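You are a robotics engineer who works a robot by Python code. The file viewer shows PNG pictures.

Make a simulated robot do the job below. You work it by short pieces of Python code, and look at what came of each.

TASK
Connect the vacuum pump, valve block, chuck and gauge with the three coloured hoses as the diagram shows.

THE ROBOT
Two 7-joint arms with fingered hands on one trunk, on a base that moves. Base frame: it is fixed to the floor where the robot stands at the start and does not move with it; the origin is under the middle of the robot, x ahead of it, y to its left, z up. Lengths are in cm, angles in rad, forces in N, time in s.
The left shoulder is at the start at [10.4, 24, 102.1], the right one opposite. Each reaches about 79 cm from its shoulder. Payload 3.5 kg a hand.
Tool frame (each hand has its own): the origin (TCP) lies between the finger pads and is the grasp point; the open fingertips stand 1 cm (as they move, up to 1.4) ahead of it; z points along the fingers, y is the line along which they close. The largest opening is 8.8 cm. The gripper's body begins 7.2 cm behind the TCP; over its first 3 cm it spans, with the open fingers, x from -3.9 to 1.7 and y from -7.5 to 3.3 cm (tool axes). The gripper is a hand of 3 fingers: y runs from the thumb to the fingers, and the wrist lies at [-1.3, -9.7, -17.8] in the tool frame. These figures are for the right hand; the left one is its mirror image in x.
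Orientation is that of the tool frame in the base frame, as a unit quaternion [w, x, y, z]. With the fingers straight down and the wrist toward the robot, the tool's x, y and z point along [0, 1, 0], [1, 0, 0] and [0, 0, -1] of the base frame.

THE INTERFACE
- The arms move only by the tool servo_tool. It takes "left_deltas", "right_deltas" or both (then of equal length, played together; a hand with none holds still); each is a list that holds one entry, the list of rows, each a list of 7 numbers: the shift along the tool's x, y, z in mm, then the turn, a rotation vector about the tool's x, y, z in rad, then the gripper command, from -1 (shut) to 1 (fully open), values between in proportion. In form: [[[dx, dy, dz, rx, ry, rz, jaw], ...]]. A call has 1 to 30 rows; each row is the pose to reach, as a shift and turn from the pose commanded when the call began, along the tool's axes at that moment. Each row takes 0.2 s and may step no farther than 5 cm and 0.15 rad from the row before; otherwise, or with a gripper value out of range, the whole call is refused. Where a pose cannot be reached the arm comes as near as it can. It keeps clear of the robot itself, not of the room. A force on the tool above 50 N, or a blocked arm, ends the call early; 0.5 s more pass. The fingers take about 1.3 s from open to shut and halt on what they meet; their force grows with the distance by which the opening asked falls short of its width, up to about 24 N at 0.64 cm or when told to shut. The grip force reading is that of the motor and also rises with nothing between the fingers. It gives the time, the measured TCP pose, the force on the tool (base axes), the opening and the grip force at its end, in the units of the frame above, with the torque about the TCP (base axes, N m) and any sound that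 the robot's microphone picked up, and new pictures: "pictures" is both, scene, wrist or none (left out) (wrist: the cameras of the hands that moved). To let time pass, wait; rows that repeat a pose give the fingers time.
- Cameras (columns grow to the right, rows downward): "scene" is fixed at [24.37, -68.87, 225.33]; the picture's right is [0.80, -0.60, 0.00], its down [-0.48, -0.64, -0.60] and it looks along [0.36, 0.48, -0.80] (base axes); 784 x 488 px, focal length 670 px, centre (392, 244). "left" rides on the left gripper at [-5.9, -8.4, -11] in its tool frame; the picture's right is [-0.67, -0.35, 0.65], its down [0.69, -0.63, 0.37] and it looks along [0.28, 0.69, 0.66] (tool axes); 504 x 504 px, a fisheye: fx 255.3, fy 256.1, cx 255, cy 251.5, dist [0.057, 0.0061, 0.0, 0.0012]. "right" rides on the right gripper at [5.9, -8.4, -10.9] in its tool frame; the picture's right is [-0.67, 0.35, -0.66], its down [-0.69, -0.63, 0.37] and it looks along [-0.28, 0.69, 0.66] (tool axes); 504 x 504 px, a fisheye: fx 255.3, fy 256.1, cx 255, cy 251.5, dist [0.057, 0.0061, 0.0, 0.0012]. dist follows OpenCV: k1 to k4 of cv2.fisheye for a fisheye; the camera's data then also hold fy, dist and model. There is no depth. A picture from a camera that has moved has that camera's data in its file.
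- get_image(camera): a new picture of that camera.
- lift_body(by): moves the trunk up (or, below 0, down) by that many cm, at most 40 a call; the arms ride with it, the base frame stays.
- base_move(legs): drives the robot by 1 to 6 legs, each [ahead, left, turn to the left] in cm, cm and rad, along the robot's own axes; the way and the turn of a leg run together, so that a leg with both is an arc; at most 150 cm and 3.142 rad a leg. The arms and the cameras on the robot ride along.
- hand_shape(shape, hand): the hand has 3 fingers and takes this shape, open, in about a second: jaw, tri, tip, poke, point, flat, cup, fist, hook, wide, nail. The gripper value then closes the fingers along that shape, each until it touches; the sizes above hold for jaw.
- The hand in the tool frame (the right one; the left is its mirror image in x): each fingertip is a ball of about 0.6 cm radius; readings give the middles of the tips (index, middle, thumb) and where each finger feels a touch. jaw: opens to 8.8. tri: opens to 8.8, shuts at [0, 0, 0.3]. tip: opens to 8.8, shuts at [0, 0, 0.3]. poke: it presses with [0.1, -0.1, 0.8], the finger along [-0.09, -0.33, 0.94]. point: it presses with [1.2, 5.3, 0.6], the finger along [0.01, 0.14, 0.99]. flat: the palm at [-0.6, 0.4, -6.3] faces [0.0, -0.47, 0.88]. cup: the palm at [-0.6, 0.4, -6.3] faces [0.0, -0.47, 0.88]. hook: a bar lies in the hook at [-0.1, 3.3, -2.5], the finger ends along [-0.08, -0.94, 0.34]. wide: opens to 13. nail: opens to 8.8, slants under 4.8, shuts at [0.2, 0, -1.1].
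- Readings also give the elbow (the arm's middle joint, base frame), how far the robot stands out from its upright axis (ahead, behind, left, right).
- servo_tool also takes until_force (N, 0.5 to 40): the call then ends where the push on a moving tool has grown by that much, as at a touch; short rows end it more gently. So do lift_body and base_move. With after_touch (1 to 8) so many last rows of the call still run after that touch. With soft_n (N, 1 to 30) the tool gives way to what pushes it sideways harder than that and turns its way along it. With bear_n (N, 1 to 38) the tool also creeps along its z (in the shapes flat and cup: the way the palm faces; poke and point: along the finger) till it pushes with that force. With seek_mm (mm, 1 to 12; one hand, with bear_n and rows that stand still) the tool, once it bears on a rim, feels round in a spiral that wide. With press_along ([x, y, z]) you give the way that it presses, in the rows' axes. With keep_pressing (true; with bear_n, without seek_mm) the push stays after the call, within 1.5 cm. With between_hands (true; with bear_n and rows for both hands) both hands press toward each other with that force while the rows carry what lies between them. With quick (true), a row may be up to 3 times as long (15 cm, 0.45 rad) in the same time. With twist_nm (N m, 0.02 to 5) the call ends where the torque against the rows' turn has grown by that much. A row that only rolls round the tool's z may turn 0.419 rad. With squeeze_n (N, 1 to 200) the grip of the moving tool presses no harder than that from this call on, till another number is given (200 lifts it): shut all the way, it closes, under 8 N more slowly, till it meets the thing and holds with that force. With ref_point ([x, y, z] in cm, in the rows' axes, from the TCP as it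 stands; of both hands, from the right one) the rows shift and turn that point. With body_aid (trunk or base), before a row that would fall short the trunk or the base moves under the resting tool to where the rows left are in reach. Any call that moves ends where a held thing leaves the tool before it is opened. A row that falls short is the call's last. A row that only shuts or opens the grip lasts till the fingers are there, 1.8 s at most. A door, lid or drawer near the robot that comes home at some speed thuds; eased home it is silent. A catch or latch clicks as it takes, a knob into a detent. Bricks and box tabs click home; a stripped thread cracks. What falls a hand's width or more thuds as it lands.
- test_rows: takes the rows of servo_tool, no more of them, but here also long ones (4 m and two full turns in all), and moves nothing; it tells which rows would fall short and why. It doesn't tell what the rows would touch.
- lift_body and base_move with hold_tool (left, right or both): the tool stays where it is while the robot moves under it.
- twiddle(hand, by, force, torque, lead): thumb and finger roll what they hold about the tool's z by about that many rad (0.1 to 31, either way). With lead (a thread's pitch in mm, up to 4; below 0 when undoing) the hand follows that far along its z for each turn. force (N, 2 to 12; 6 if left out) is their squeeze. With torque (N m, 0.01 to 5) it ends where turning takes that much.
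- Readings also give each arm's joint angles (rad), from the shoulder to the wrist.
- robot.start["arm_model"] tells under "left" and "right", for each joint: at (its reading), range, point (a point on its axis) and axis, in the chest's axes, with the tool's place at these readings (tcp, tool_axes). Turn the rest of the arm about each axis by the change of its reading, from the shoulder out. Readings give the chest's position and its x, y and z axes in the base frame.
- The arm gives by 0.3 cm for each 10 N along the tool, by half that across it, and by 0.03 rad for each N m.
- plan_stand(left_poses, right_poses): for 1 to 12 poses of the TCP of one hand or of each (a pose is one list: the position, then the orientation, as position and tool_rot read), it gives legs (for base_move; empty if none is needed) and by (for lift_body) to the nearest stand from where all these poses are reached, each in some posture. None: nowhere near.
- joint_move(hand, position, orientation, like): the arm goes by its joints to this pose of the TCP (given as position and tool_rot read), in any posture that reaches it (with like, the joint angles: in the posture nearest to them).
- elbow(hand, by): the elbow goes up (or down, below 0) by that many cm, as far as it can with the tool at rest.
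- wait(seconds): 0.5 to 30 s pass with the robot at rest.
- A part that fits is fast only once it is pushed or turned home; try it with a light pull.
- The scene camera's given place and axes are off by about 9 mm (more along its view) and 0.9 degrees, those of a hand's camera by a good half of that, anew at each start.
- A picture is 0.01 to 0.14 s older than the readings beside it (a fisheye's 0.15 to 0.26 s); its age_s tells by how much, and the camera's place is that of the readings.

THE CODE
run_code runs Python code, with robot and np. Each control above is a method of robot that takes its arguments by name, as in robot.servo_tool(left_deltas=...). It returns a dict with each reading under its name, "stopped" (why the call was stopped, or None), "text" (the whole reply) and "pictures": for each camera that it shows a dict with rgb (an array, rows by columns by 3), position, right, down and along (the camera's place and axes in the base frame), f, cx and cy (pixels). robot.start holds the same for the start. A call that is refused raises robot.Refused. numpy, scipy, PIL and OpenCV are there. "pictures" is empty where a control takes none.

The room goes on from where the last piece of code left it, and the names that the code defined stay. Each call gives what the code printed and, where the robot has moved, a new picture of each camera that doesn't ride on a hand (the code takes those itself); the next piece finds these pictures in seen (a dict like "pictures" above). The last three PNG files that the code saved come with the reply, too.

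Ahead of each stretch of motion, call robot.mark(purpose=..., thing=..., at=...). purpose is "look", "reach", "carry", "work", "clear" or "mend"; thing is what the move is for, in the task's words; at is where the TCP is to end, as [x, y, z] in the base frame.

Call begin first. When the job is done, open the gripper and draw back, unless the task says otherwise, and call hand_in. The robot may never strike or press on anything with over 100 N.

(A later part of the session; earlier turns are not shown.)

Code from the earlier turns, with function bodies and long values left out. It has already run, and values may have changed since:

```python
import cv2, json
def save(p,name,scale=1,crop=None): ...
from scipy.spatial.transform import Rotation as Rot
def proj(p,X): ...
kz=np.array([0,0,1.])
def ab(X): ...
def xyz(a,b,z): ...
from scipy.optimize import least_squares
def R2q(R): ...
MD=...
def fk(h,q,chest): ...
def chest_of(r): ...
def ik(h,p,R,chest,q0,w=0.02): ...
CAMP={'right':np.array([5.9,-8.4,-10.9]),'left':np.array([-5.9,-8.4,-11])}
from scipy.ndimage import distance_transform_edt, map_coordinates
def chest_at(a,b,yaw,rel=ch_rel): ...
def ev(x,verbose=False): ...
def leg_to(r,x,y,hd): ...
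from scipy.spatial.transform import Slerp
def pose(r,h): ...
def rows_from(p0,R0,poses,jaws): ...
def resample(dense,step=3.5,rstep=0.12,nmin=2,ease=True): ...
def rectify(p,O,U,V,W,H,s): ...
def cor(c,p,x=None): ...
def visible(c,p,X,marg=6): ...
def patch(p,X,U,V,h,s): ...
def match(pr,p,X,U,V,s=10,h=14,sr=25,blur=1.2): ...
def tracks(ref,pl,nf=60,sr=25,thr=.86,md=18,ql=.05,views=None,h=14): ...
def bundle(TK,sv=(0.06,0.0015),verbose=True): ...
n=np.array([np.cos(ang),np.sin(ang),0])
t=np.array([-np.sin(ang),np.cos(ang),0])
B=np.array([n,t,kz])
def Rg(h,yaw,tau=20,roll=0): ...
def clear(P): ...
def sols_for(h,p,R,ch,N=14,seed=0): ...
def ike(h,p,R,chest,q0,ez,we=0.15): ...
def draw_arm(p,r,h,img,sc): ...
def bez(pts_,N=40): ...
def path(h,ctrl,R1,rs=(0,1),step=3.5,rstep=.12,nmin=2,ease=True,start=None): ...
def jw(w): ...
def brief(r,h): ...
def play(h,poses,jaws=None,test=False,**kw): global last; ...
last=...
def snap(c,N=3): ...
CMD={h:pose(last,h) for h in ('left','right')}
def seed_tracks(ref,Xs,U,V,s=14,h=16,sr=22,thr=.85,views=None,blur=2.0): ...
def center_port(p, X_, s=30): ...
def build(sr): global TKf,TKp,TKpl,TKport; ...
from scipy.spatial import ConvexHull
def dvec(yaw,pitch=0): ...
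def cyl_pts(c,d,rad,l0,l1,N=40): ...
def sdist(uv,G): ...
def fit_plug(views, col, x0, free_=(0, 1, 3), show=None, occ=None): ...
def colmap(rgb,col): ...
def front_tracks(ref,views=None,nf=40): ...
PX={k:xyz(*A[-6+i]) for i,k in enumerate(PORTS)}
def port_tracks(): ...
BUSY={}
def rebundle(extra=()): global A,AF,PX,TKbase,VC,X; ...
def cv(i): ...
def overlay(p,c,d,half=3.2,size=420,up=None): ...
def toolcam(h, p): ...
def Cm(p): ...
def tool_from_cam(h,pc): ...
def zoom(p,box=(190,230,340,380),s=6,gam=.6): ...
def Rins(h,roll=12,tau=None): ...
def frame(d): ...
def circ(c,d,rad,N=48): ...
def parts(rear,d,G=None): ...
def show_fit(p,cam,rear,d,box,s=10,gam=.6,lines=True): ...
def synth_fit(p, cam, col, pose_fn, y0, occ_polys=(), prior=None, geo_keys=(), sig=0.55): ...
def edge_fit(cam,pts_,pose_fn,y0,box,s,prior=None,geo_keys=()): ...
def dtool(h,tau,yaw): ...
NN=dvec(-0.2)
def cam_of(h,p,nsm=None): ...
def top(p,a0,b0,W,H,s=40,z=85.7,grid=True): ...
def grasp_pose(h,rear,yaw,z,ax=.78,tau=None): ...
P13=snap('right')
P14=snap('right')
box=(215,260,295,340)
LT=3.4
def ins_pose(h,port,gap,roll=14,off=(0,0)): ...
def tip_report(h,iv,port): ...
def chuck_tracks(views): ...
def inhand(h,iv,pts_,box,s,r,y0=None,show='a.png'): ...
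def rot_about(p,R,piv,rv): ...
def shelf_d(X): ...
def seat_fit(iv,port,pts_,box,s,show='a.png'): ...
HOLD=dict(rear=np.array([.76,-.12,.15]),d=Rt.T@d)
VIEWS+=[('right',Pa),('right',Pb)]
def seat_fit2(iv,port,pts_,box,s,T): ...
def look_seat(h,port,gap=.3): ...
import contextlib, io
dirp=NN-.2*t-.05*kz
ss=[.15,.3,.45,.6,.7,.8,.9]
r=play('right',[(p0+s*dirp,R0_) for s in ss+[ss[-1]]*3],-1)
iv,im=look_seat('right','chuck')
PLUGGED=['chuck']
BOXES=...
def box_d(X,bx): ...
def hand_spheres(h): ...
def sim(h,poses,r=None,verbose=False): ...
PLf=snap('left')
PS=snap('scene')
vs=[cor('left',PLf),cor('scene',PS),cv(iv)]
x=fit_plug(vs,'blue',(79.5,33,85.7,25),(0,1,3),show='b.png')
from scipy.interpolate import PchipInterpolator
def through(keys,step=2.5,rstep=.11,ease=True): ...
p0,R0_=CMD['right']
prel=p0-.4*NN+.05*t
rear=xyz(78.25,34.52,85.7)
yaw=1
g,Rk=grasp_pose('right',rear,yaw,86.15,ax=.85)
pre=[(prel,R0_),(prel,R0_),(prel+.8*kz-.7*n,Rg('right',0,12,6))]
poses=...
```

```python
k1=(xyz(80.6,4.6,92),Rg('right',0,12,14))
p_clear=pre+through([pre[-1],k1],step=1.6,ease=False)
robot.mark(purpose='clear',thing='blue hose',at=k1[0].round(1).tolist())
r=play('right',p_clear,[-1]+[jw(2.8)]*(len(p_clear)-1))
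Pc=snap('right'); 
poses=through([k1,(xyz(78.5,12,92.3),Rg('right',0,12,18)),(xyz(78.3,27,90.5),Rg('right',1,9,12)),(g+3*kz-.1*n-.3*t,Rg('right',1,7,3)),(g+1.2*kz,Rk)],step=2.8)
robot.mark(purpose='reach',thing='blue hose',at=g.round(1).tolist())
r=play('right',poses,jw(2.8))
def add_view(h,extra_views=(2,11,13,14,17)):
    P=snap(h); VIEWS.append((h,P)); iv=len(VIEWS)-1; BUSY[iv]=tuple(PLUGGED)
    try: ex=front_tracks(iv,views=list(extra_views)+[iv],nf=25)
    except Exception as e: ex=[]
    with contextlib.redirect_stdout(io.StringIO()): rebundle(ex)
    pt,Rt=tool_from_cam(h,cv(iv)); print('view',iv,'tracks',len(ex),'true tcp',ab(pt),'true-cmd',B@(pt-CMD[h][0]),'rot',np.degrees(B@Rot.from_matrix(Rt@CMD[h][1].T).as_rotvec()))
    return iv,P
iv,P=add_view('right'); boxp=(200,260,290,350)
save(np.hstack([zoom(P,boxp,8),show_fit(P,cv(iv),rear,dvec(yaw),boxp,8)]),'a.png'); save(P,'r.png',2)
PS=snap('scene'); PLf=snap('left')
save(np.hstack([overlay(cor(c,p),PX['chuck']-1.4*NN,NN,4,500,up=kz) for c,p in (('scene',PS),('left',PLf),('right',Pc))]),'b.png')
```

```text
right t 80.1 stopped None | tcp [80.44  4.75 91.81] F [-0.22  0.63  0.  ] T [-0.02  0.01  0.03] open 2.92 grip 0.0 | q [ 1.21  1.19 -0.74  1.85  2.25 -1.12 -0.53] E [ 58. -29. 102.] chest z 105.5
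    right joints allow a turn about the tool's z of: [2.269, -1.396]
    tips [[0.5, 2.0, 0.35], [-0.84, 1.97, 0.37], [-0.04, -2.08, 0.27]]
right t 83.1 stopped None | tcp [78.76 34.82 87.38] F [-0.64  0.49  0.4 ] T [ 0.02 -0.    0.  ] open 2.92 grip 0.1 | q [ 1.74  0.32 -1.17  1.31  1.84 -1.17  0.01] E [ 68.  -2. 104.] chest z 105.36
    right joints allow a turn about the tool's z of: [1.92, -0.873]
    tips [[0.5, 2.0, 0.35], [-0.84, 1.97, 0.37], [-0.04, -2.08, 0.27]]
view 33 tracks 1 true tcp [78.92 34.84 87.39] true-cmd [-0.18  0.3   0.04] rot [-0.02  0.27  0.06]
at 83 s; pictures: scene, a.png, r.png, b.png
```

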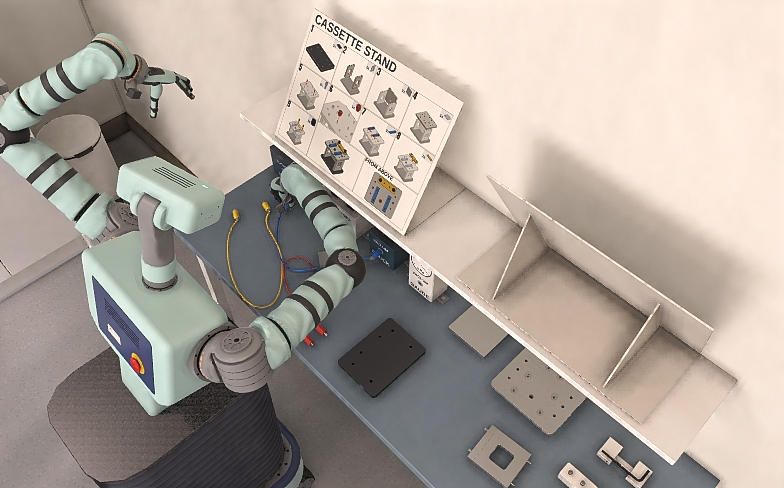

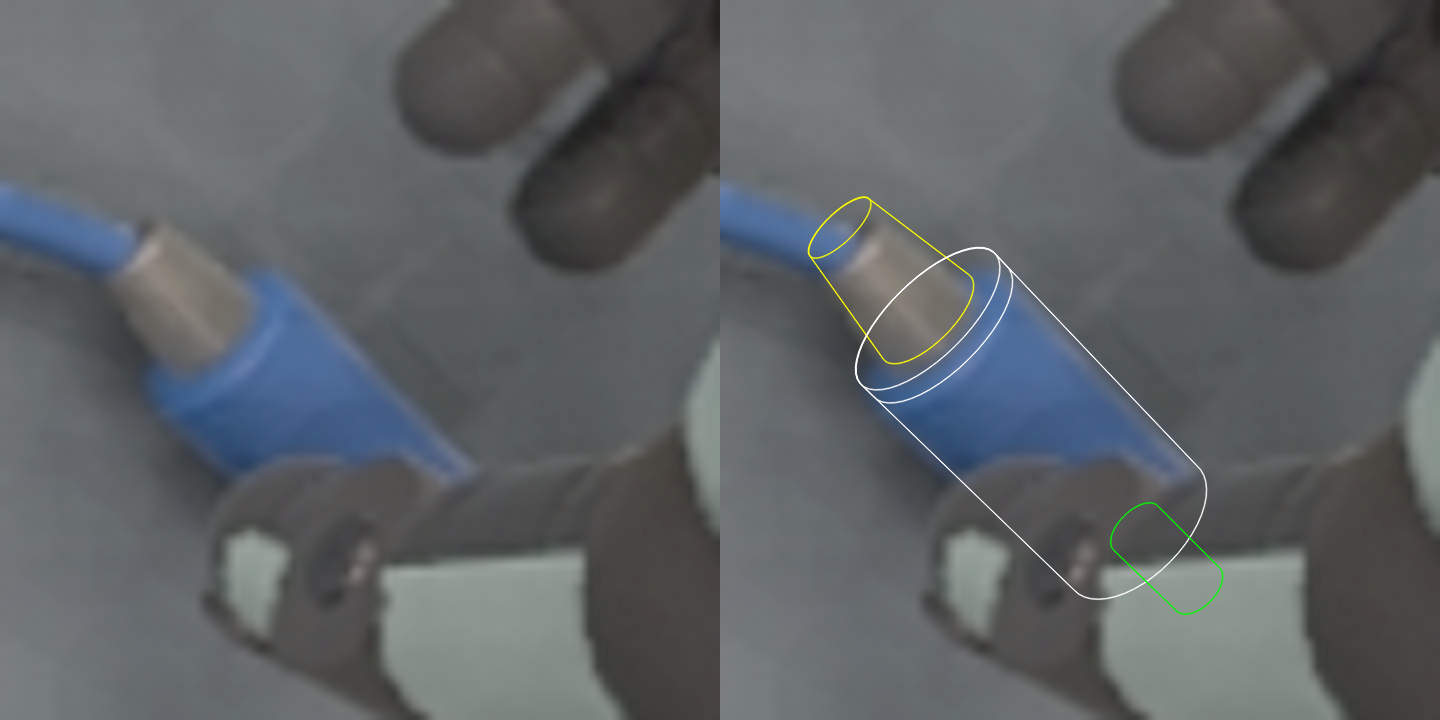

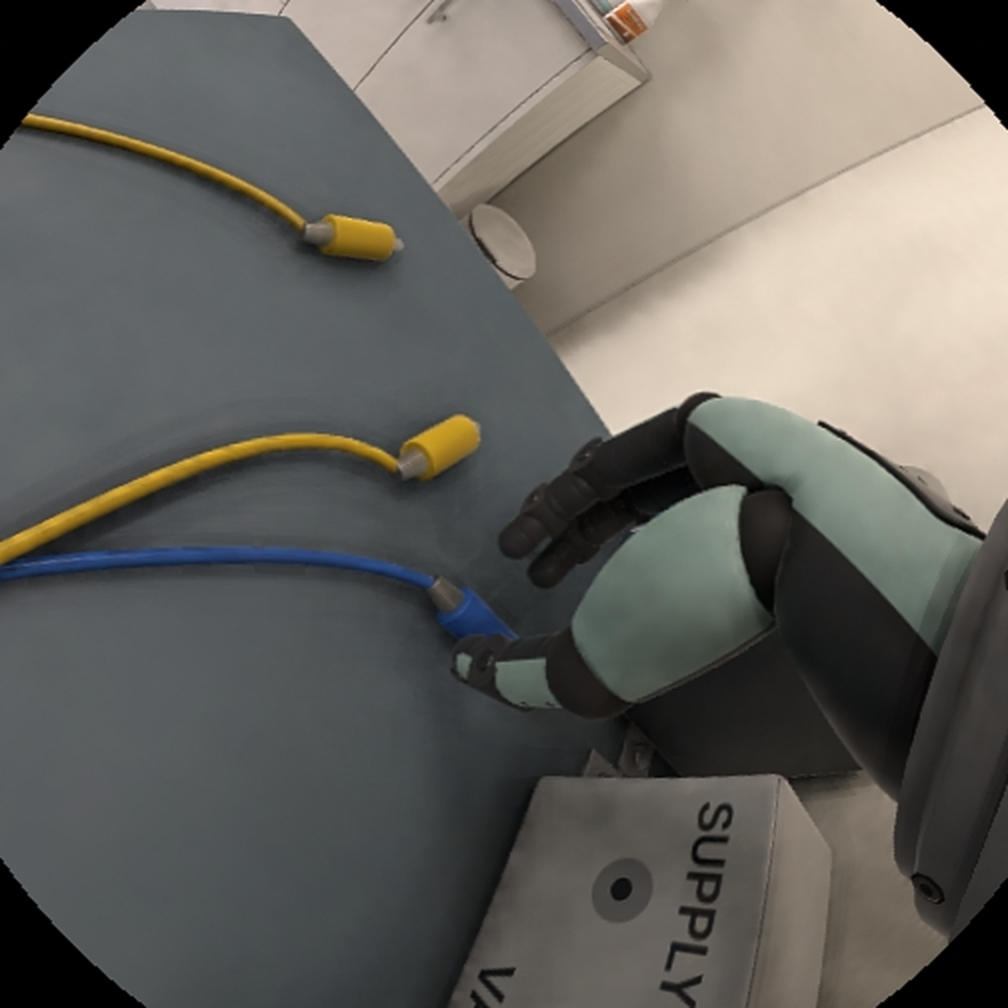

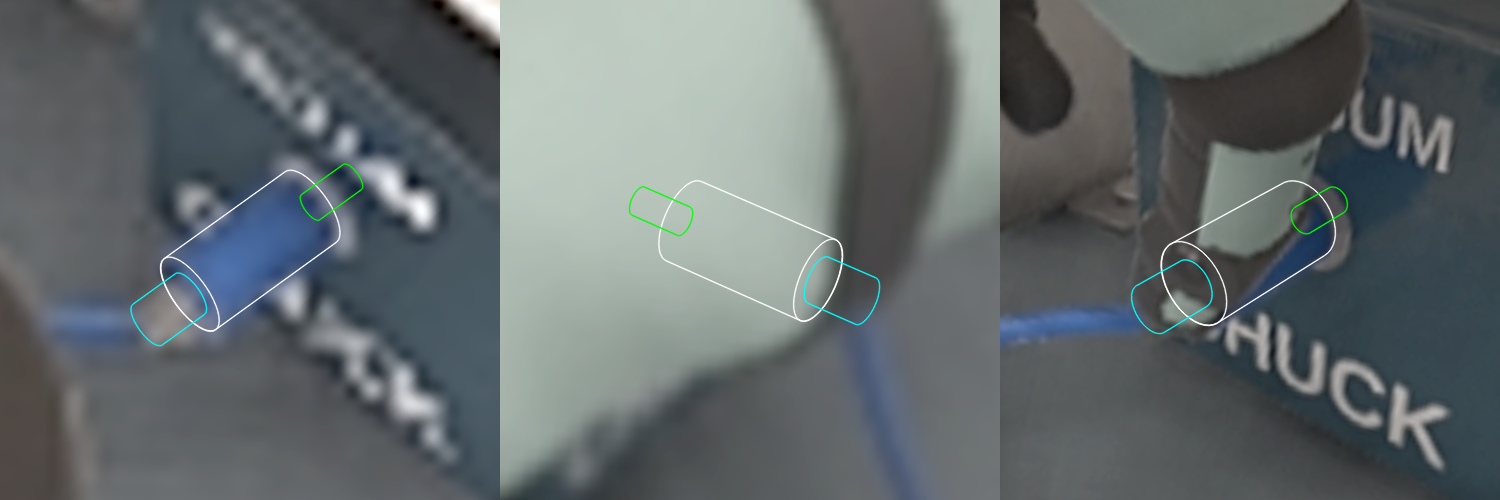

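```python
def auto_pts(p,cam,rear,d,col,ymax,rng=2.5):
    f=p['rgb'].astype(np.float32); r_,g_,b_=f[...,0],f[...,1],f[...,2]
    cm={'blue':b_-(r_+g_)/2,'red':r_-(g_+b_)/2,'yellow':(r_+g_)/2-b_}[col]/np.sqrt(f.sum(-1)+30)
    P=parts(rear,d); out={'sl':[],'barb':[]}; S_=proj(cam,P['sl']); Bb=proj(cam,P['barb']); ss=np.arange(-rng-1,rng+1.01,.25); amp=[]
    for key,U,sgn in (('sl',S_,1),('barb',Bb,-1)):
        H=U[ConvexHull(U).vertices]; H=np.r_[H,H[:1]]; L_=np.r_[0,np.cumsum(np.linalg.norm(np.diff(H,axis=0),axis=1))]; cen=U.mean(0)
        at=lambda s:np.array([np.interp(s%L_[-1],L_,H[:,i]) for i in (0,1)])
        for s in np.arange(0,L_[-1],1.3):
            q=at(s); tg=at(s+.5)-at(s-.5); nr=np.array([tg[1],-tg[0]]); nr/=np.linalg.norm(nr)
            if nr@(q-cen)<0: nr=-nr
            if ymax is not None and q[1]>ymax: continue
            if key=='sl' and sdist(Bb,q[None])[0]<2.5: continue
            if key=='barb' and sdist(S_,q[None])[0]>-3: continue
            L2=q+ss[:,None]*nr; v=map_coordinates(cm,[L2[:,1],L2[:,0]],order=3); gr=-sgn*(v[8:]-v[:-8]); k=int(np.argmax(gr))
            if k in (0,len(gr)-1): continue
            w=np.maximum(gr-.6*gr[k],0); out[key].append((q+nr*(w@ss[4:-4]/w.sum()),gr[k]))
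    mx=np.percentile([a for v in out.values() for _,a in v],70)
    return {k:[q for q,a in v if a>.4*mx] for k,v in out.items() if sum(a>.4*mx for _,a in v)}
def auto_fit(p,cam,col,pose_fn,y0,ymax,prior=None,quiet=False):
    y=np.array(y0,float)
    for rng in (4,3,2.5,2):
        U={k:np.array(v) for k,v in auto_pts(p,cam,*pose_fn(y),col,ymax,rng).items()}
        def f(y):
            P=parts(*pose_fn(y)); return np.r_[np.concatenate([sdist(proj(cam,P[k]),u) for k,u in U.items()])/.6,prior(y) if prior else []]
        so=least_squares(f,y,x_scale='jac',loss='soft_l1'); y=so.x
    if not quiet: print('auto n',{k:len(u) for k,u in U.items()},'rms %.2f'%(np.sqrt(np.mean(so.fun**2))*.6),'y',y)
    return y,U
def draw_pts(im,U,box,s):
    for u in U.values():
        for q in u: cv2.circle(im,tuple(((q-box[:2]+.5)*s-.5).astype(int)),2,(255,0,255),-1)
    return im
onT=lambda y:(xyz(y[0],y[1],85.7),dvec(y[2]))
auto_fit(P13,cv(19),'blue',onT,[79.2,19.8,-20],315); auto_fit(P14,cv(20),'blue',onT,[79.1,19.8,-20],301)
y,U=auto_fit(P,cv(iv),'blue',onT,[78.4,34.5,1],315)
save(draw_pts(show_fit(P,cv(iv),*onT(y),boxp,8),U,boxp,8),'a.png')
```

```text
auto n {'sl': 57, 'barb': 15} rms 0.27 y [ 79.12  19.83 -17.28]
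auto n {'sl': 27, 'barb': 16} rms 0.29 y [ 79.06  19.81 -19.39]
auto n {'sl': 35, 'barb': 14} rms 0.44 y [78.36 34.45 -0.4 ]
at 83 s; pictures: a.png
```

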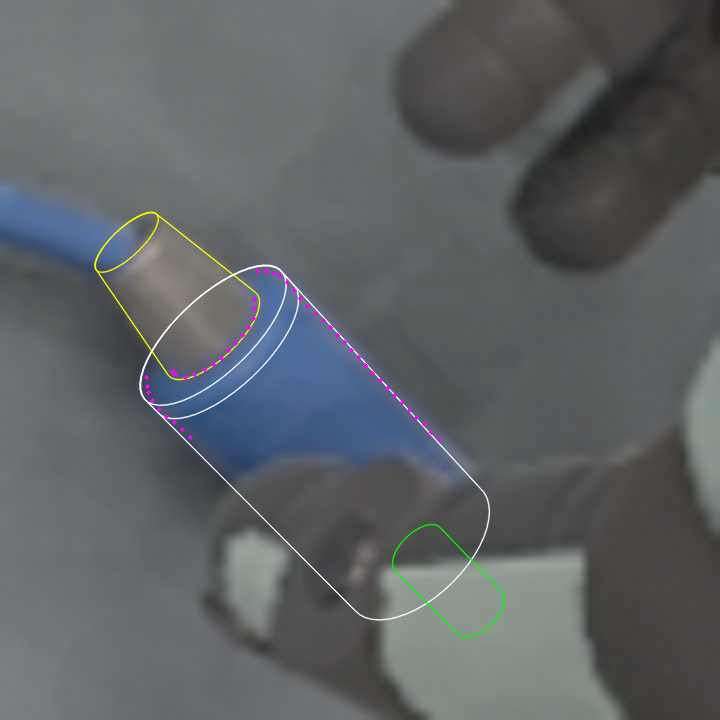

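```python
def do_grasp(h,iv,rear,yaw,thing,ax=.82,purpose='reach'):
    pt,Rt=tool_from_cam(h,cv(iv)); CMD[h]=(pt,CMD[h][1])     # rebase on the measured true place
    g,Rk=grasp_pose(h,rear,yaw,86.25,ax=ax); g=g+Rk[:,1]*.05
    robot.mark(purpose=purpose,thing=thing,at=g.round(1).tolist())
    p0=CMD[h][0]; mid=np.array([g[0],g[1],(g[2]+p0[2])/2])
    r=play(h,[(mid,Rk),(g,Rk)],jw(2.8))
    r=play(h,[(g,Rk)]*6,[jw(2.8)]*3+[-1]*3,bear_n=4,squeeze_n=14)
    CMD[h]=(g-.22*kz,Rk); return r
def held_fit(h,col,iv,yaw,ymax=301,boxh=None):
    global HOLD
    P=VIEWS[iv][1]; pc=cv(iv); pt,Rt=tool_from_cam(h,pc); s=1 if h=='right' else -1
    r0=pt+Rt@np.array([.82*s,-.05,.35]); y,U=auto_fit(P,pc,col,onT,[ab(r0)[0],ab(r0)[1],yaw],ymax)
    rear,d=onT(y); HOLD=dict(rear=Rt.T@(rear-pt),d=Rt.T@d); T=np.array(last[h+'_touch'],float)
    print('in tool rear',HOLD['rear'],'d',HOLD['d'],'| touch mid y %.2f yaw %.2f'%((T[2][1]+(T[0][1]+T[1][1])/2)/2,(T[1][1]-T[0][1])/abs(T[1][0]-T[0][0])))
    bx=boxh or BOXH[h]; return draw_pts(show_fit(P,pc,rear,d,bx,9),U,bx,9)
BOXH={'right':(215,260,295,340),'left':(215,260,295,340)}
rear,d=onT(y); yaw=y[2]
r=do_grasp('right',iv,rear,yaw,'blue hose')
iv,P=add_view('right'); im=held_fit('right','blue',iv,yaw); save(im,'a.png')
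```

```text
right t 84.0 stopped None | tcp [79.01 34.38 86.38] F [0.  0.  0.2] T [ 0.04 -0.02 -0.01] open 2.92 grip 0.1 | q [ 1.72  0.33 -1.19  1.33  1.81 -1.15  0.03] E [ 69.  -3. 103.] chest z 105.37
    right joints allow a turn about the tool's z of: [1.92, -0.873]
    tips [[0.5, 2.0, 0.35], [-0.84, 1.97, 0.37], [-0.04, -2.08, 0.27]]
right t 86.3 stopped None | tcp [79.04 34.38 86.21] F [-1.78  0.24  4.2 ] T [0.01 0.05 0.05] open 0.91 grip 14.5 | q [ 1.72  0.33 -1.19  1.32  1.81 -1.15  0.02] E [ 68.  -3. 103.] chest z 105.4
    right_touch: [[0.7, 0.7, 0.56], [-0.9, 0.33, 0.37], [-0.07, -0.98, 0.31]]
    right joints allow a turn about the tool's z of: [2.094, -0.873]
    tips [[0.43, 0.78, 0.45], [-1.01, 0.83, 0.29], [0.07, -1.43, 0.18]]
view 34 tracks 2 true tcp [79.11 34.37 86.13] true-cmd [-0.07 -0.13  0.1 ] rot [0.02 0.38 0.17]
auto n {'sl': 18, 'barb': 15} rms 0.25 y [78.45 34.14 -6.26]
in tool rear [ 0.7  -0.23  0.36] d [-0.99 -0.11  0.11] | touch mid y -0.23 yaw -0.23
at 86 s; pictures: scene, a.png
```

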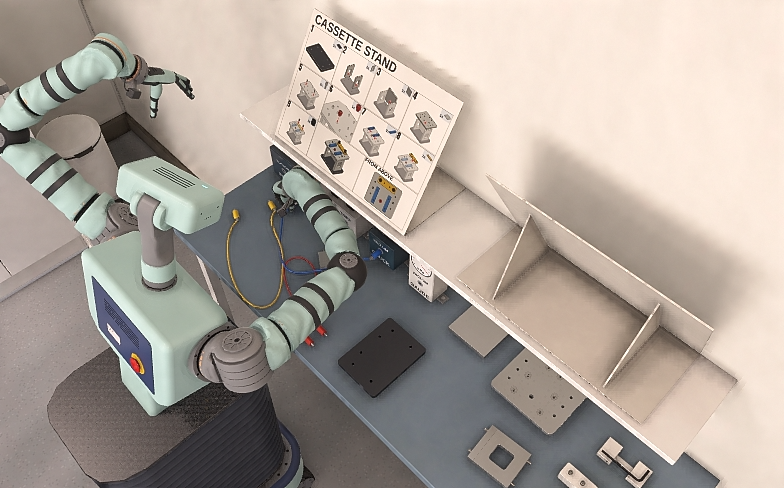

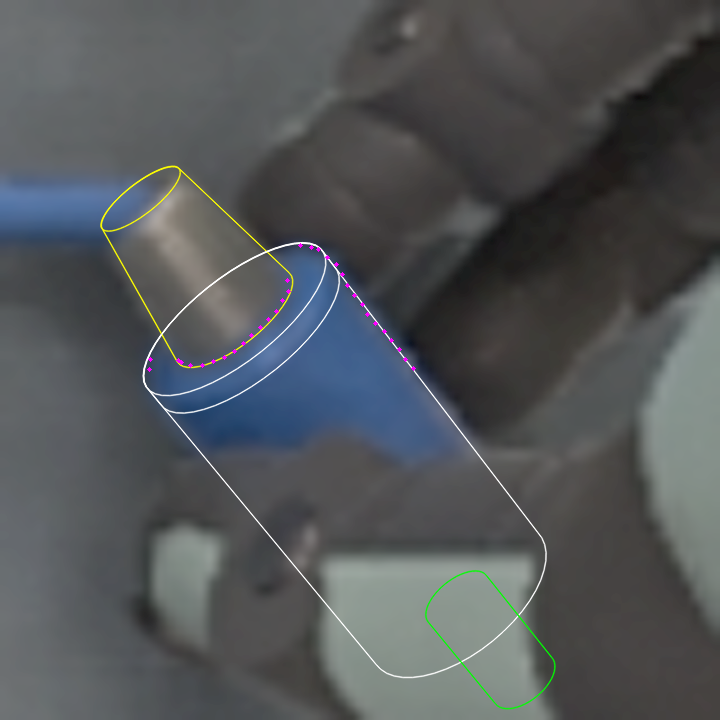

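```python
HOLD['d']=np.array([-.99,-.07,.115]); HOLD['d']/=np.linalg.norm(HOLD['d'])
for roll in (4,8,12):
    print(roll,end=' '); sim('right',[ins_pose('right','two',g_,roll) for g_ in (3.6,1,-1.1)])
pi_,Ri_=ins_pose('right','two',3.4,8)
p0,R0_=CMD['right']
poses=through([(p0,R0_),(p0+1.8*kz-.3*t-.2*n,R0_),(xyz(78.3,30,89.8),Rg('right',1,7,8)),(pi_+3*t-.2*n+.2*kz,Ri_),(pi_,Ri_)],step=1.9)
rr=sim('right',poses)
robot.mark(purpose='carry',thing='blue hose',at=ins_pose('right','two',-.8,8)[0].round(1).tolist())
r=play('right',poses,-1)
def air_fit(h,col,iv,ymax=None):
    global HOLD
    P=VIEWS[iv][1]; tc=toolcam(h,P); T=np.array(last[h+'_touch'],float); s=1 if h=='right' else -1
    ymid=(T[2][1]+(T[0][1]+T[1][1])/2)/2; yw=np.degrees(np.arctan2(T[1][1]-T[0][1],abs(T[1][0]-T[0][0])))
    r0,d0=HOLD['rear'],HOLD['d']; tau0=np.degrees(np.arcsin(d0[2])); yaw0=np.degrees(np.arcsin(d0[1]))
    fn=lambda y:(np.array(y[:3]),dtool(h,y[3],y[4]))
    if ymax is None: ymax=proj(tc,np.array(last[h+'_fingertips'][2]))[1]-13
    y,U=auto_fit(P,tc,col,fn,[*r0,tau0,yaw0],ymax,prior=lambda y:[(y[1]+abs(y[0])*np.radians(y[4])-ymid)/.07,(y[4]-(yw+yaw0)/3)/3,(y[2]-r0[2])/.07,(y[3]-tau0)/2.5])
    rear,d=fn(y); HOLD=dict(rear=rear,d=d); print('in tool rear',rear,'d',d,'tip',rear+LT*d,'| touch mid y %.2f yaw %.1f'%(ymid,yw))
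    return draw_pts(show_fit(P,tc,rear,d,BOXH[h],9),U,BOXH[h],9)
iv,P=add_view('right'); im=air_fit('right','blue',iv); save(np.hstack([zoom(P,box,9),im]),'a.png'); save(P,'r.png',2)
pt,Rt,tip,dd=tip_report('right',iv,'two')
```

```text
4 sim: rows 3 shelf 1.8 box (np.float64(0.18), 'valves', 9, 2) other arm 35.8 ik 0.00 elbow zmin 102 jmargin 0.74 end E [ 67. -17. 102.] W [ 83.   6. 107.] q [ 1.52  0.76 -0.95  1.54  2.1  -1.33 -0.29]
8 sim: rows 3 shelf 2.6 box (np.float64(0.18), 'valves', 9, 2) other arm 36.1 ik 0.00 elbow zmin 100 jmargin 0.73 end E [ 66. -17. 100.] W [ 83.   5. 106.] q [ 1.45  0.76 -0.88  1.56  2.1  -1.3  -0.33]
12 sim: rows 3 shelf 3.5 box (np.float64(0.18), 'valves', 9, 2) other arm 36.5 ik 0.00 elbow zmin 99 jmargin 0.71 end E [ 66. -18.  99.] W [ 83.   4. 105.] q [ 1.41  0.77 -0.85  1.57  2.11 -1.25 -0.39]
sim: rows 12 shelf 2.4 box (np.float64(4.13), 'pump', 8, 0) other arm 22.9 ik 0.00 elbow zmin 102 jmargin 0.73 end E [ 65. -20. 102.] W [ 79.   5. 106.] q [ 1.47  0.87 -0.97  1.78  2.05 -1.17 -0.23]
right t 89.3 stopped None | tcp [78.66 17.09 89.91] F [-0.07  0.21 -0.3 ] T [ 0.01 -0.   -0.04] open 0.71 grip 14.0 | q [ 1.46  0.87 -0.96  1.78  2.05 -1.17 -0.24] E [ 65. -20. 101.] chest z 105.43
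    right_touch: [[0.56, 0.54, 0.31], [-0.81, 0.41, 0.46], [-0.03, -0.91, 0.31]]
    right joints allow a turn about the tool's z of: [2.094, -1.396]
    tips [[0.43, 0.78, 0.45], [-0.89, 0.81, 0.26], [0.03, -1.32, 0.27]]
view 35 tracks 0 true tcp [78.8  17.2  90.02] true-cmd [ 0.07 -0.04 -0.03] rot [0.24 0.04 0.21]
auto n {'sl': 26, 'barb': 13} rms 0.37 y [ 0.68 -0.08  0.35  4.63 -8.36]
in tool rear [ 0.68 -0.08  0.35] d [-0.99 -0.15  0.08] tip [-2.67 -0.57  0.62] | touch mid y -0.22 yaw -5.4
true-cmd [ 0.07 -0.04 -0.03] tip [81.56 16.87 89.66] dir [ 1.   -0.08  0.02] port [84.89 17.01 89.58] seen [84.89 17.05 89.78] 0.85
port - tip (a,b,z) [ 3.32  0.14 -0.08]
at 89 s; pictures: scene, a.png, r.png
```

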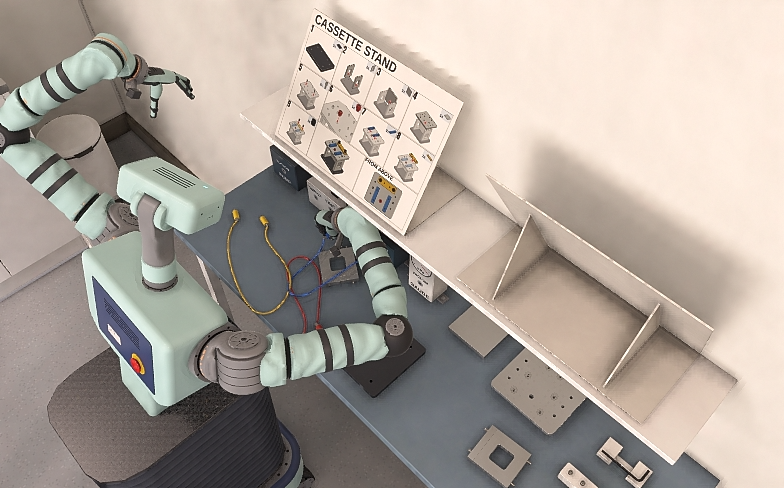

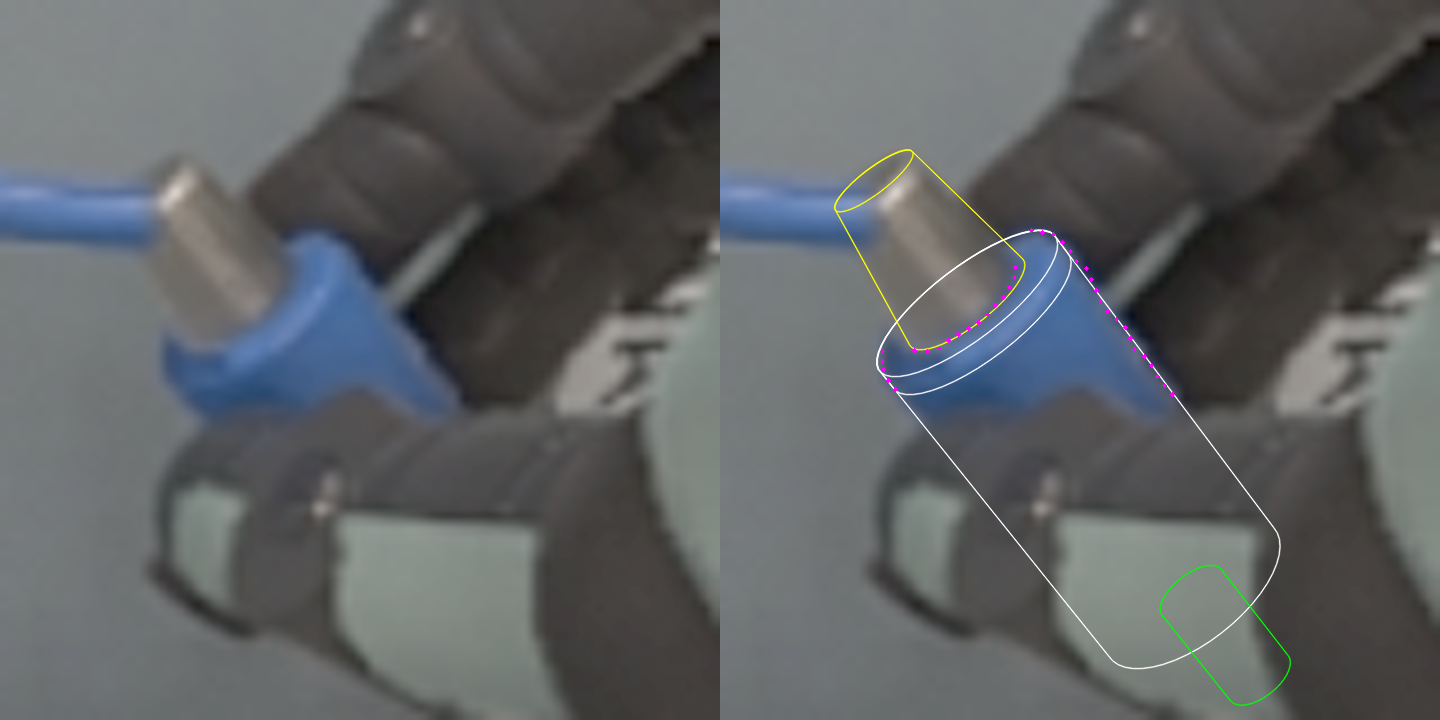

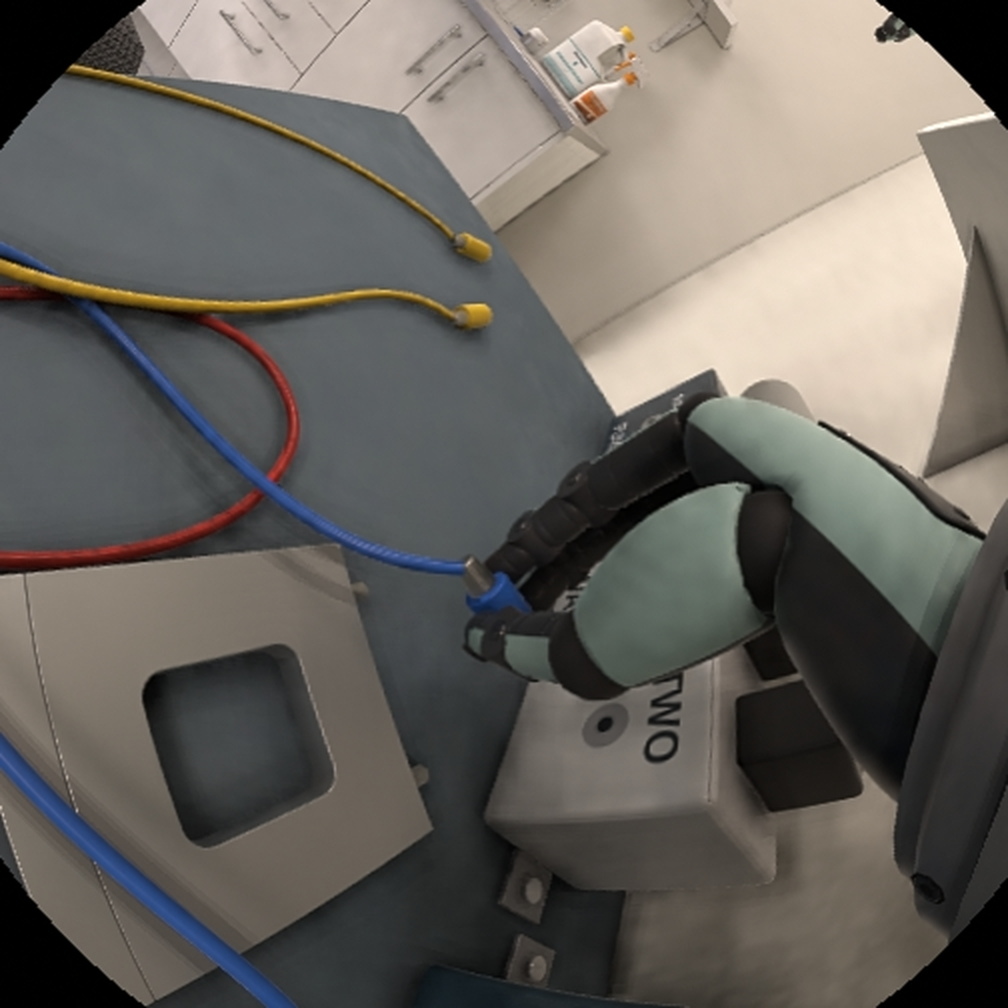

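```python
def hole(pc,X_,s=50):
    X_=np.array(X_,float)
    for _ in range(3):
        a=patch(pc,X_,-t,-kz,int(.6*s),s).mean(-1); g=np.arange(-int(.6*s),int(.6*s)+1)/s; uu,vv=np.meshgrid(g,g); rr_=np.hypot(uu,vv)
        ring=np.median(a[(rr_>.48)&(rr_<.6)]); w=np.clip((ring-a)/(ring-np.percentile(a,3))-.25,0,.6)*(rr_<.58)
        X_=X_-t*(w*uu).sum()/w.sum()-kz*(w*vv).sum()/w.sum()
    return X_
def port_in_view(h,iv,port):
    pc=cv(iv); X_=hole(pc,PX[port]); im=rectify(pc,PX[port]+4*t+4*kz,-t,-kz,8,8,90); im=np.clip(255*(im/255.)**.7,0,255).astype(np.uint8)
    c=np.array([(PX[port]-X_)@t+4,(PX[port]-X_)[2]+4])*90
    for rad in (.3,.9): cv2.circle(im,tuple(c.astype(int)),int(rad*90),(255,255,0),1)
    print('hole seen',ab(X_),'map',ab(PX[port])); return X_,im
Xh,im=port_in_view('right',iv,'two'); save(im,'a.png')
HOLD=dict(rear=np.array([.67,-.10,.33]),d=dtool('right',6,-7))
pt,Rt,tip,dd=tip_report('right',iv,'two')
```

```text
hole seen [84.89 17.07 89.76] map [84.89 17.01 89.58]
true-cmd [ 0.07 -0.04 -0.03] tip [81.58 16.94 89.61] dir [ 1.   -0.05  0.  ] port [84.89 17.01 89.58] seen [84.89 17.05 89.78] 0.85
port - tip (a,b,z) [ 3.31  0.07 -0.03]
at 89 s; pictures: a.png
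```

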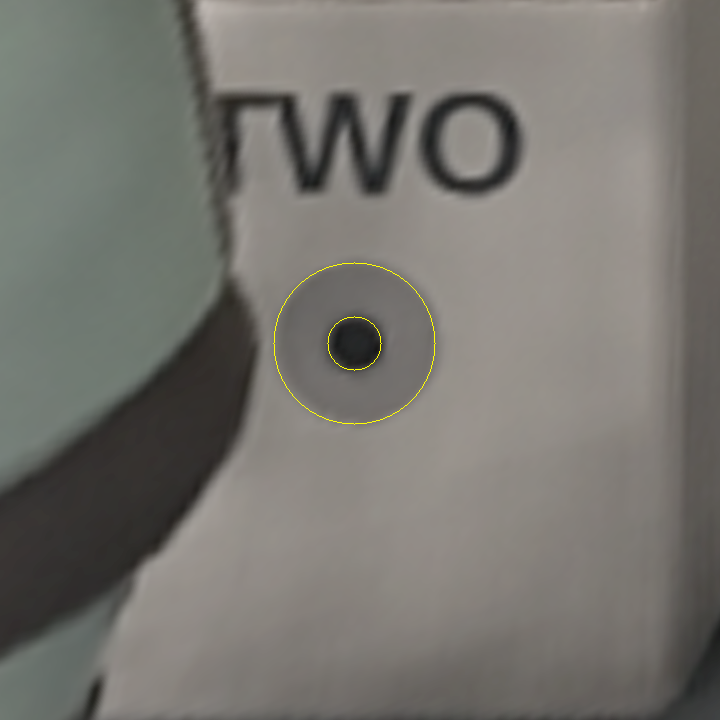

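```python
def true_by_port(h,iv,port,Xh):
    pc=cv(iv); pt,Rt=tool_from_cam(h,pc); u=Xh-pc['position']; u/=np.linalg.norm(u)
    e=Xh-PX[port]; perp=e-(e@u)*u; along=((pose(last,h)[0]-pt)@u)*.5
    p=pt-perp+along*u; print('true tcp',ab(p),'reading',ab(pose(last,h)[0]),'cmd',ab(CMD[h][0])); return p,Rt
def insert(h,port,p_true,R_true,thing,roll=8,depth=1.25,uf=15,bias=(-.25,-.08)):
    sg=1 if h=='right' else -1
    CMD[h]=(p_true,R_true); g0=(PX[port]-(p_true+R_true@(HOLD['rear']+LT*HOLD['d'])))@NN
    pa,Ra=ins_pose(h,port,1.3,roll)
    poses=through([(p_true,R_true),(pa,Ra)],step=.9,rstep=.05,ease=False)
    ds=[-.7,-.3,-.1]+list(np.arange(.05,depth+.01,.15))
    poses+=[ins_pose(h,port,-x,roll,off=(sg*bias[0]*max(x-.45,0),bias[1]*max(x-.45,0))) for x in ds]; poses+=[poses[-1]]*2
    sim(h,poses)
    robot.mark(purpose='work',thing=thing,at=ins_pose(h,port,-.75,roll)[0].round(1).tolist())
    r=play(h,poses,-1,until_force=uf)
    pm,Rm=pose(r,h); print('nominal tip - port',B@(pm+Rm@(HOLD['rear']+LT*HOLD['d'])-PX[port]),'mean F',B@np.array(r.get(h+'_mean force',[0,0,0])))
    return r
p_true,R_true=true_by_port('right',iv,'two',Xh)
r=insert('right','two',p_true,R_true,'blue hose')
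P=snap('right'); save(np.hstack([zoom(P,box,9),show_fit(P,cor('right',P),PX['two']-2.7*NN,NN,box,9)]),'a.png'); save(P,'r.png',2)
```

```text
true tcp [78.73 17.09 89.89] reading [78.66 17.09 89.91] cmd [78.73 17.25 90.05]
sim: rows 17 shelf 2.6 box (np.float64(0.13), 'valves', 9, 14) other arm 36.6 ik 0.00 elbow zmin 101 jmargin 0.67 end E [ 66. -17. 101.] W [ 84.   5. 106.] q [ 1.5   0.78 -0.94  1.52  2.19 -1.29 -0.43]
right t 93.1 stopped None | tcp [82.82 17.12 90.07] F [-11.95   3.41  -0.3 ] T [ 0.02 -0.    0.07] open 0.71 grip 13.6 | q [ 1.5   0.78 -0.94  1.52  2.19 -1.29 -0.42] E [ 66. -18. 101.] chest z 105.38
    right_touch: [[0.56, 0.6, 0.33], [-0.73, 0.49, 0.4], [0.23, -0.87, 0.31]]
    right joints allow a turn about the tool's z of: [3.142, -1.222]
    tips [[0.51, 0.96, 0.4], [-0.83, 0.71, 0.29], [0.33, -1.19, 0.26]]
nominal tip - port [ 0.72 -0.01  0.06] mean F [-12.49   3.17   0.63]
at 93 s; pictures: scene, a.png, r.png
```

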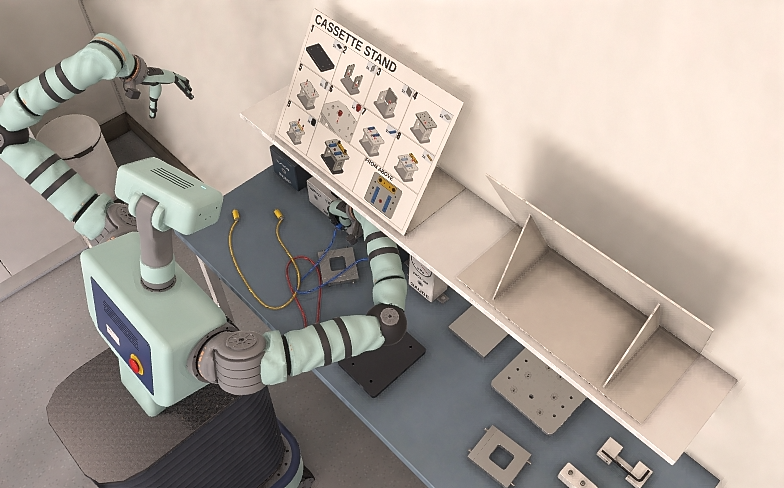

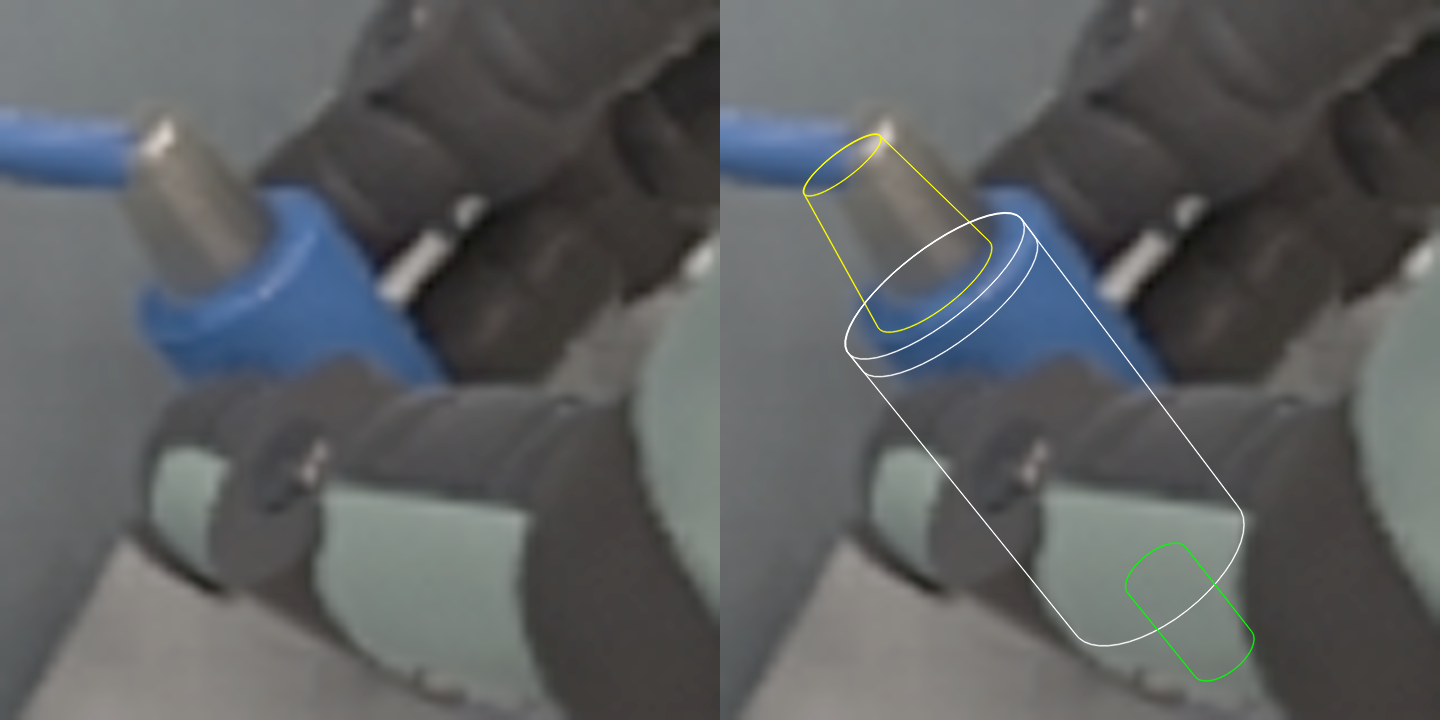

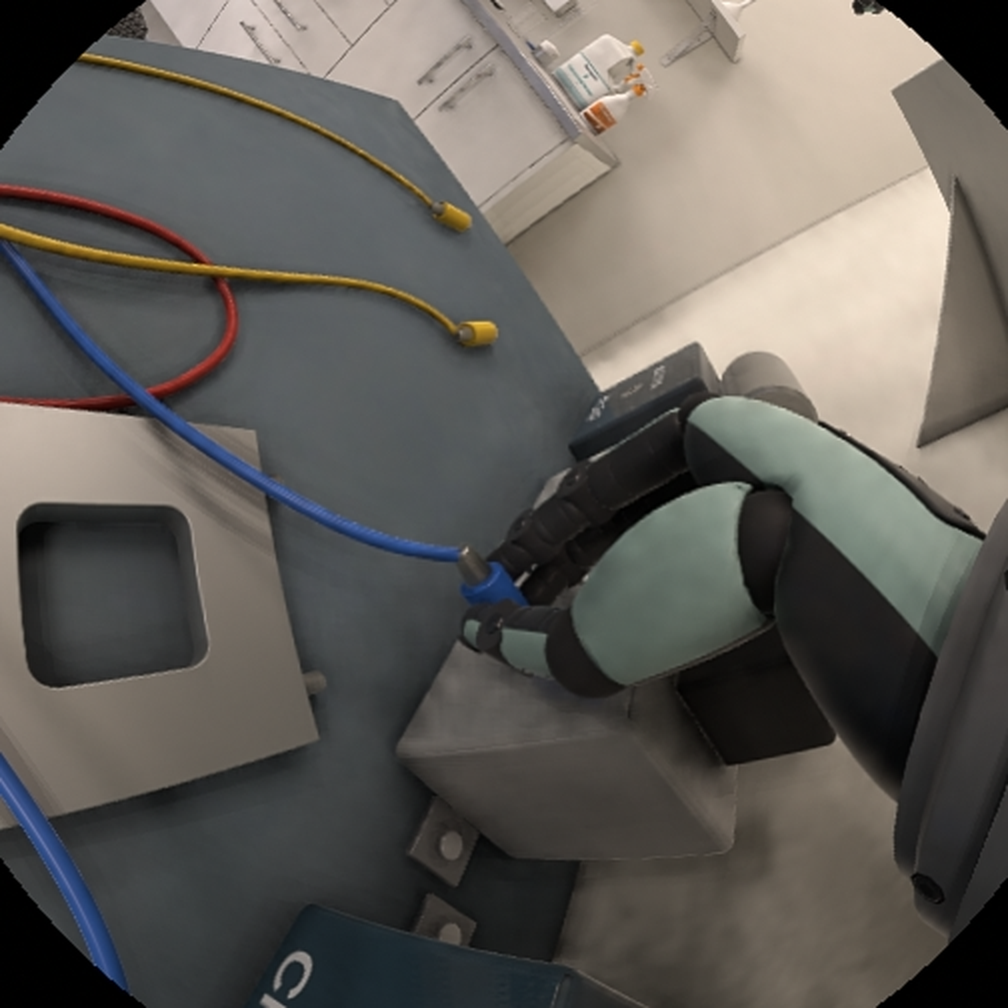

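```python
def seat_auto(h,col,port,P,pc=None):
    if pc is None:
        pc=cor(h,P); pt,Rt=tool_from_cam(h,pc); sh=(pose(last,h)[0]-pt)*.5; pc=dict(pc); pc['position']=pc['position']+sh
    pt,Rt=tool_from_cam(h,pc); fn=lambda y:(PX[port]-y[0]*dvec(y[1],y[2]),dvec(y[1],y[2])); T=np.array(last[h+'_touch'],float); ym=(T[2][1]+(T[0][1]+T[1][1])/2)/2
    tc=toolcam(h,P); ymax=proj(tc,np.array(last[h+'_fingertips'][2]))[1]-13; s=1 if h=='right' else -1
    # first in the hand, then in the world
    f2=lambda y:(np.array(y[:3]),dtool(h,y[3],y[4])); r0,d0=HOLD['rear'],HOLD['d']; tau0=np.degrees(np.arcsin(d0[2])); yaw0=np.degrees(np.arcsin(d0[1]))
    y,U=auto_fit(P,tc,col,f2,[r0[0]+.2*s,r0[1]+.08,r0[2],tau0,yaw0],ymax,prior=lambda y:[(y[1]+abs(y[0])*np.radians(y[4])-ym)/.05,(y[4]-yaw0)/4,(y[3]-tau0)/3])
    rear,d=f2(y); w=pt+Rt@rear; print('rear - port',B@(w-PX[port]),'dir',B@Rt@d,'tip - port',B@(w+LT*Rt@d-PX[port]))
    return draw_pts(show_fit(P,tc,rear,d,BOXH[h],9),U,BOXH[h],9)
save(seat_auto('right','blue','two',P),'a.png')
```

```text
auto n {'sl': 26, 'barb': 13} rms 0.31 y [ 0.99  0.01  0.27  4.87 -8.86]
rear - port [-2.95 -0.    0.18] dir [ 1.   -0.03  0.01] tip - port [ 0.45 -0.11  0.22]
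at 93 s; pictures: a.png
```

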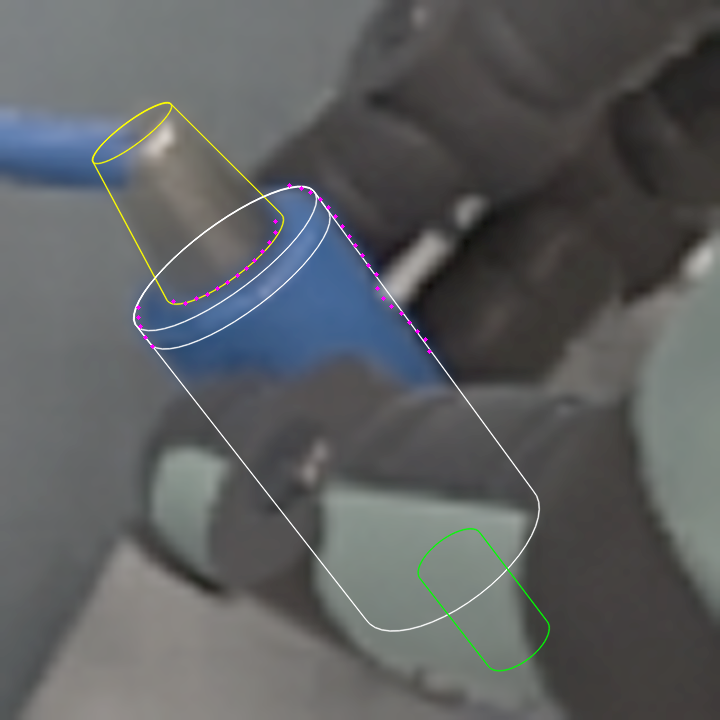

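```python
p0,R0_=CMD['right']; dirp=NN-.25*kz
robot.mark(purpose='work',thing='blue hose',at=(pose(last,'right')[0]+.35*NN).round(1).tolist())
r=play('right',[(p0+s*dirp,R0_) for s in (.15,.3,.4,.4,.4)],-1,until_force=8)
print('mean F',B@np.array(r.get('right_mean force',[0,0,0])))
P=snap('right'); save(seat_auto('right','blue','two',P),'a.png')
```

```text
right t 94.3 stopped None | tcp [83.31 16.99 90.14] F [-13.24   2.88  -0.8 ] T [0.02 0.02 0.01] open 0.68 grip 14.3 | q [ 1.5   0.77 -0.94  1.5   2.2  -1.3  -0.43] E [ 66. -17. 101.] chest z 105.38
    right_touch: [[0.59, 0.57, 0.42], [-0.77, 0.43, 0.42], [0.19, -0.86, 0.3]]
    right joints allow a turn about the tool's z of: [2.443, -1.222]
    heard: snap
    tips [[0.51, 0.96, 0.4], [-0.83, 0.71, 0.29], [0.33, -1.19, 0.26]]
mean F [-12.46   2.37   0.  ]
auto n {'sl': 27, 'barb': 13} rms 0.28 y [ 1.06  0.02  0.28  4.99 -9.63]
rear - port [-2.56 -0.03  0.13] dir [ 1.   -0.05  0.01] tip - port [ 0.84 -0.19  0.15]
at 94 s; pictures: scene, a.png
```

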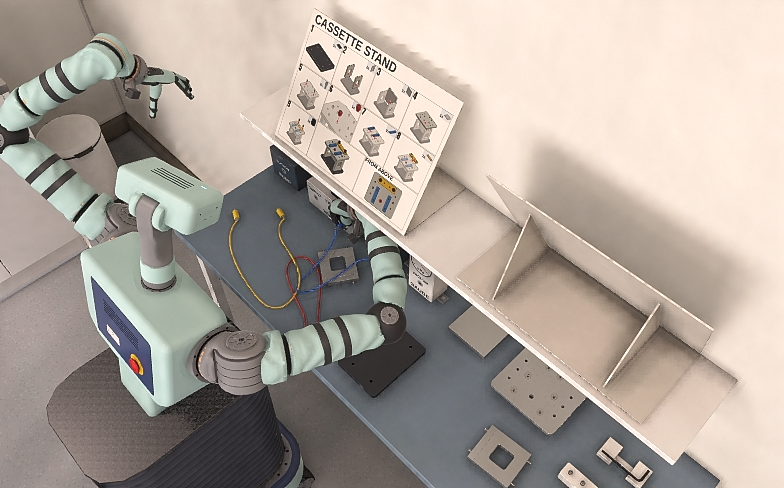

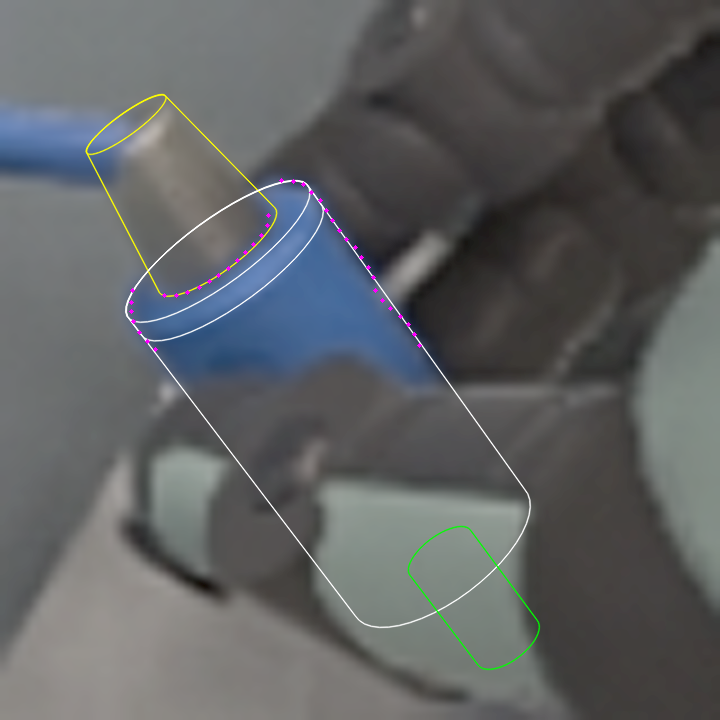

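```python
PLUGGED=['chuck','two']
PS=snap('scene',5); PLf=snap('left')
save(top(cor('scene',PS),88,50,66,40,20,z=85.6),'a.png'); save(top(cor('left',PLf),88,50,40,40,20,z=85.6),'b.png'); save(P,'r.png',2)
```

```text
at 94 s; pictures: a.png, b.png, r.png
```

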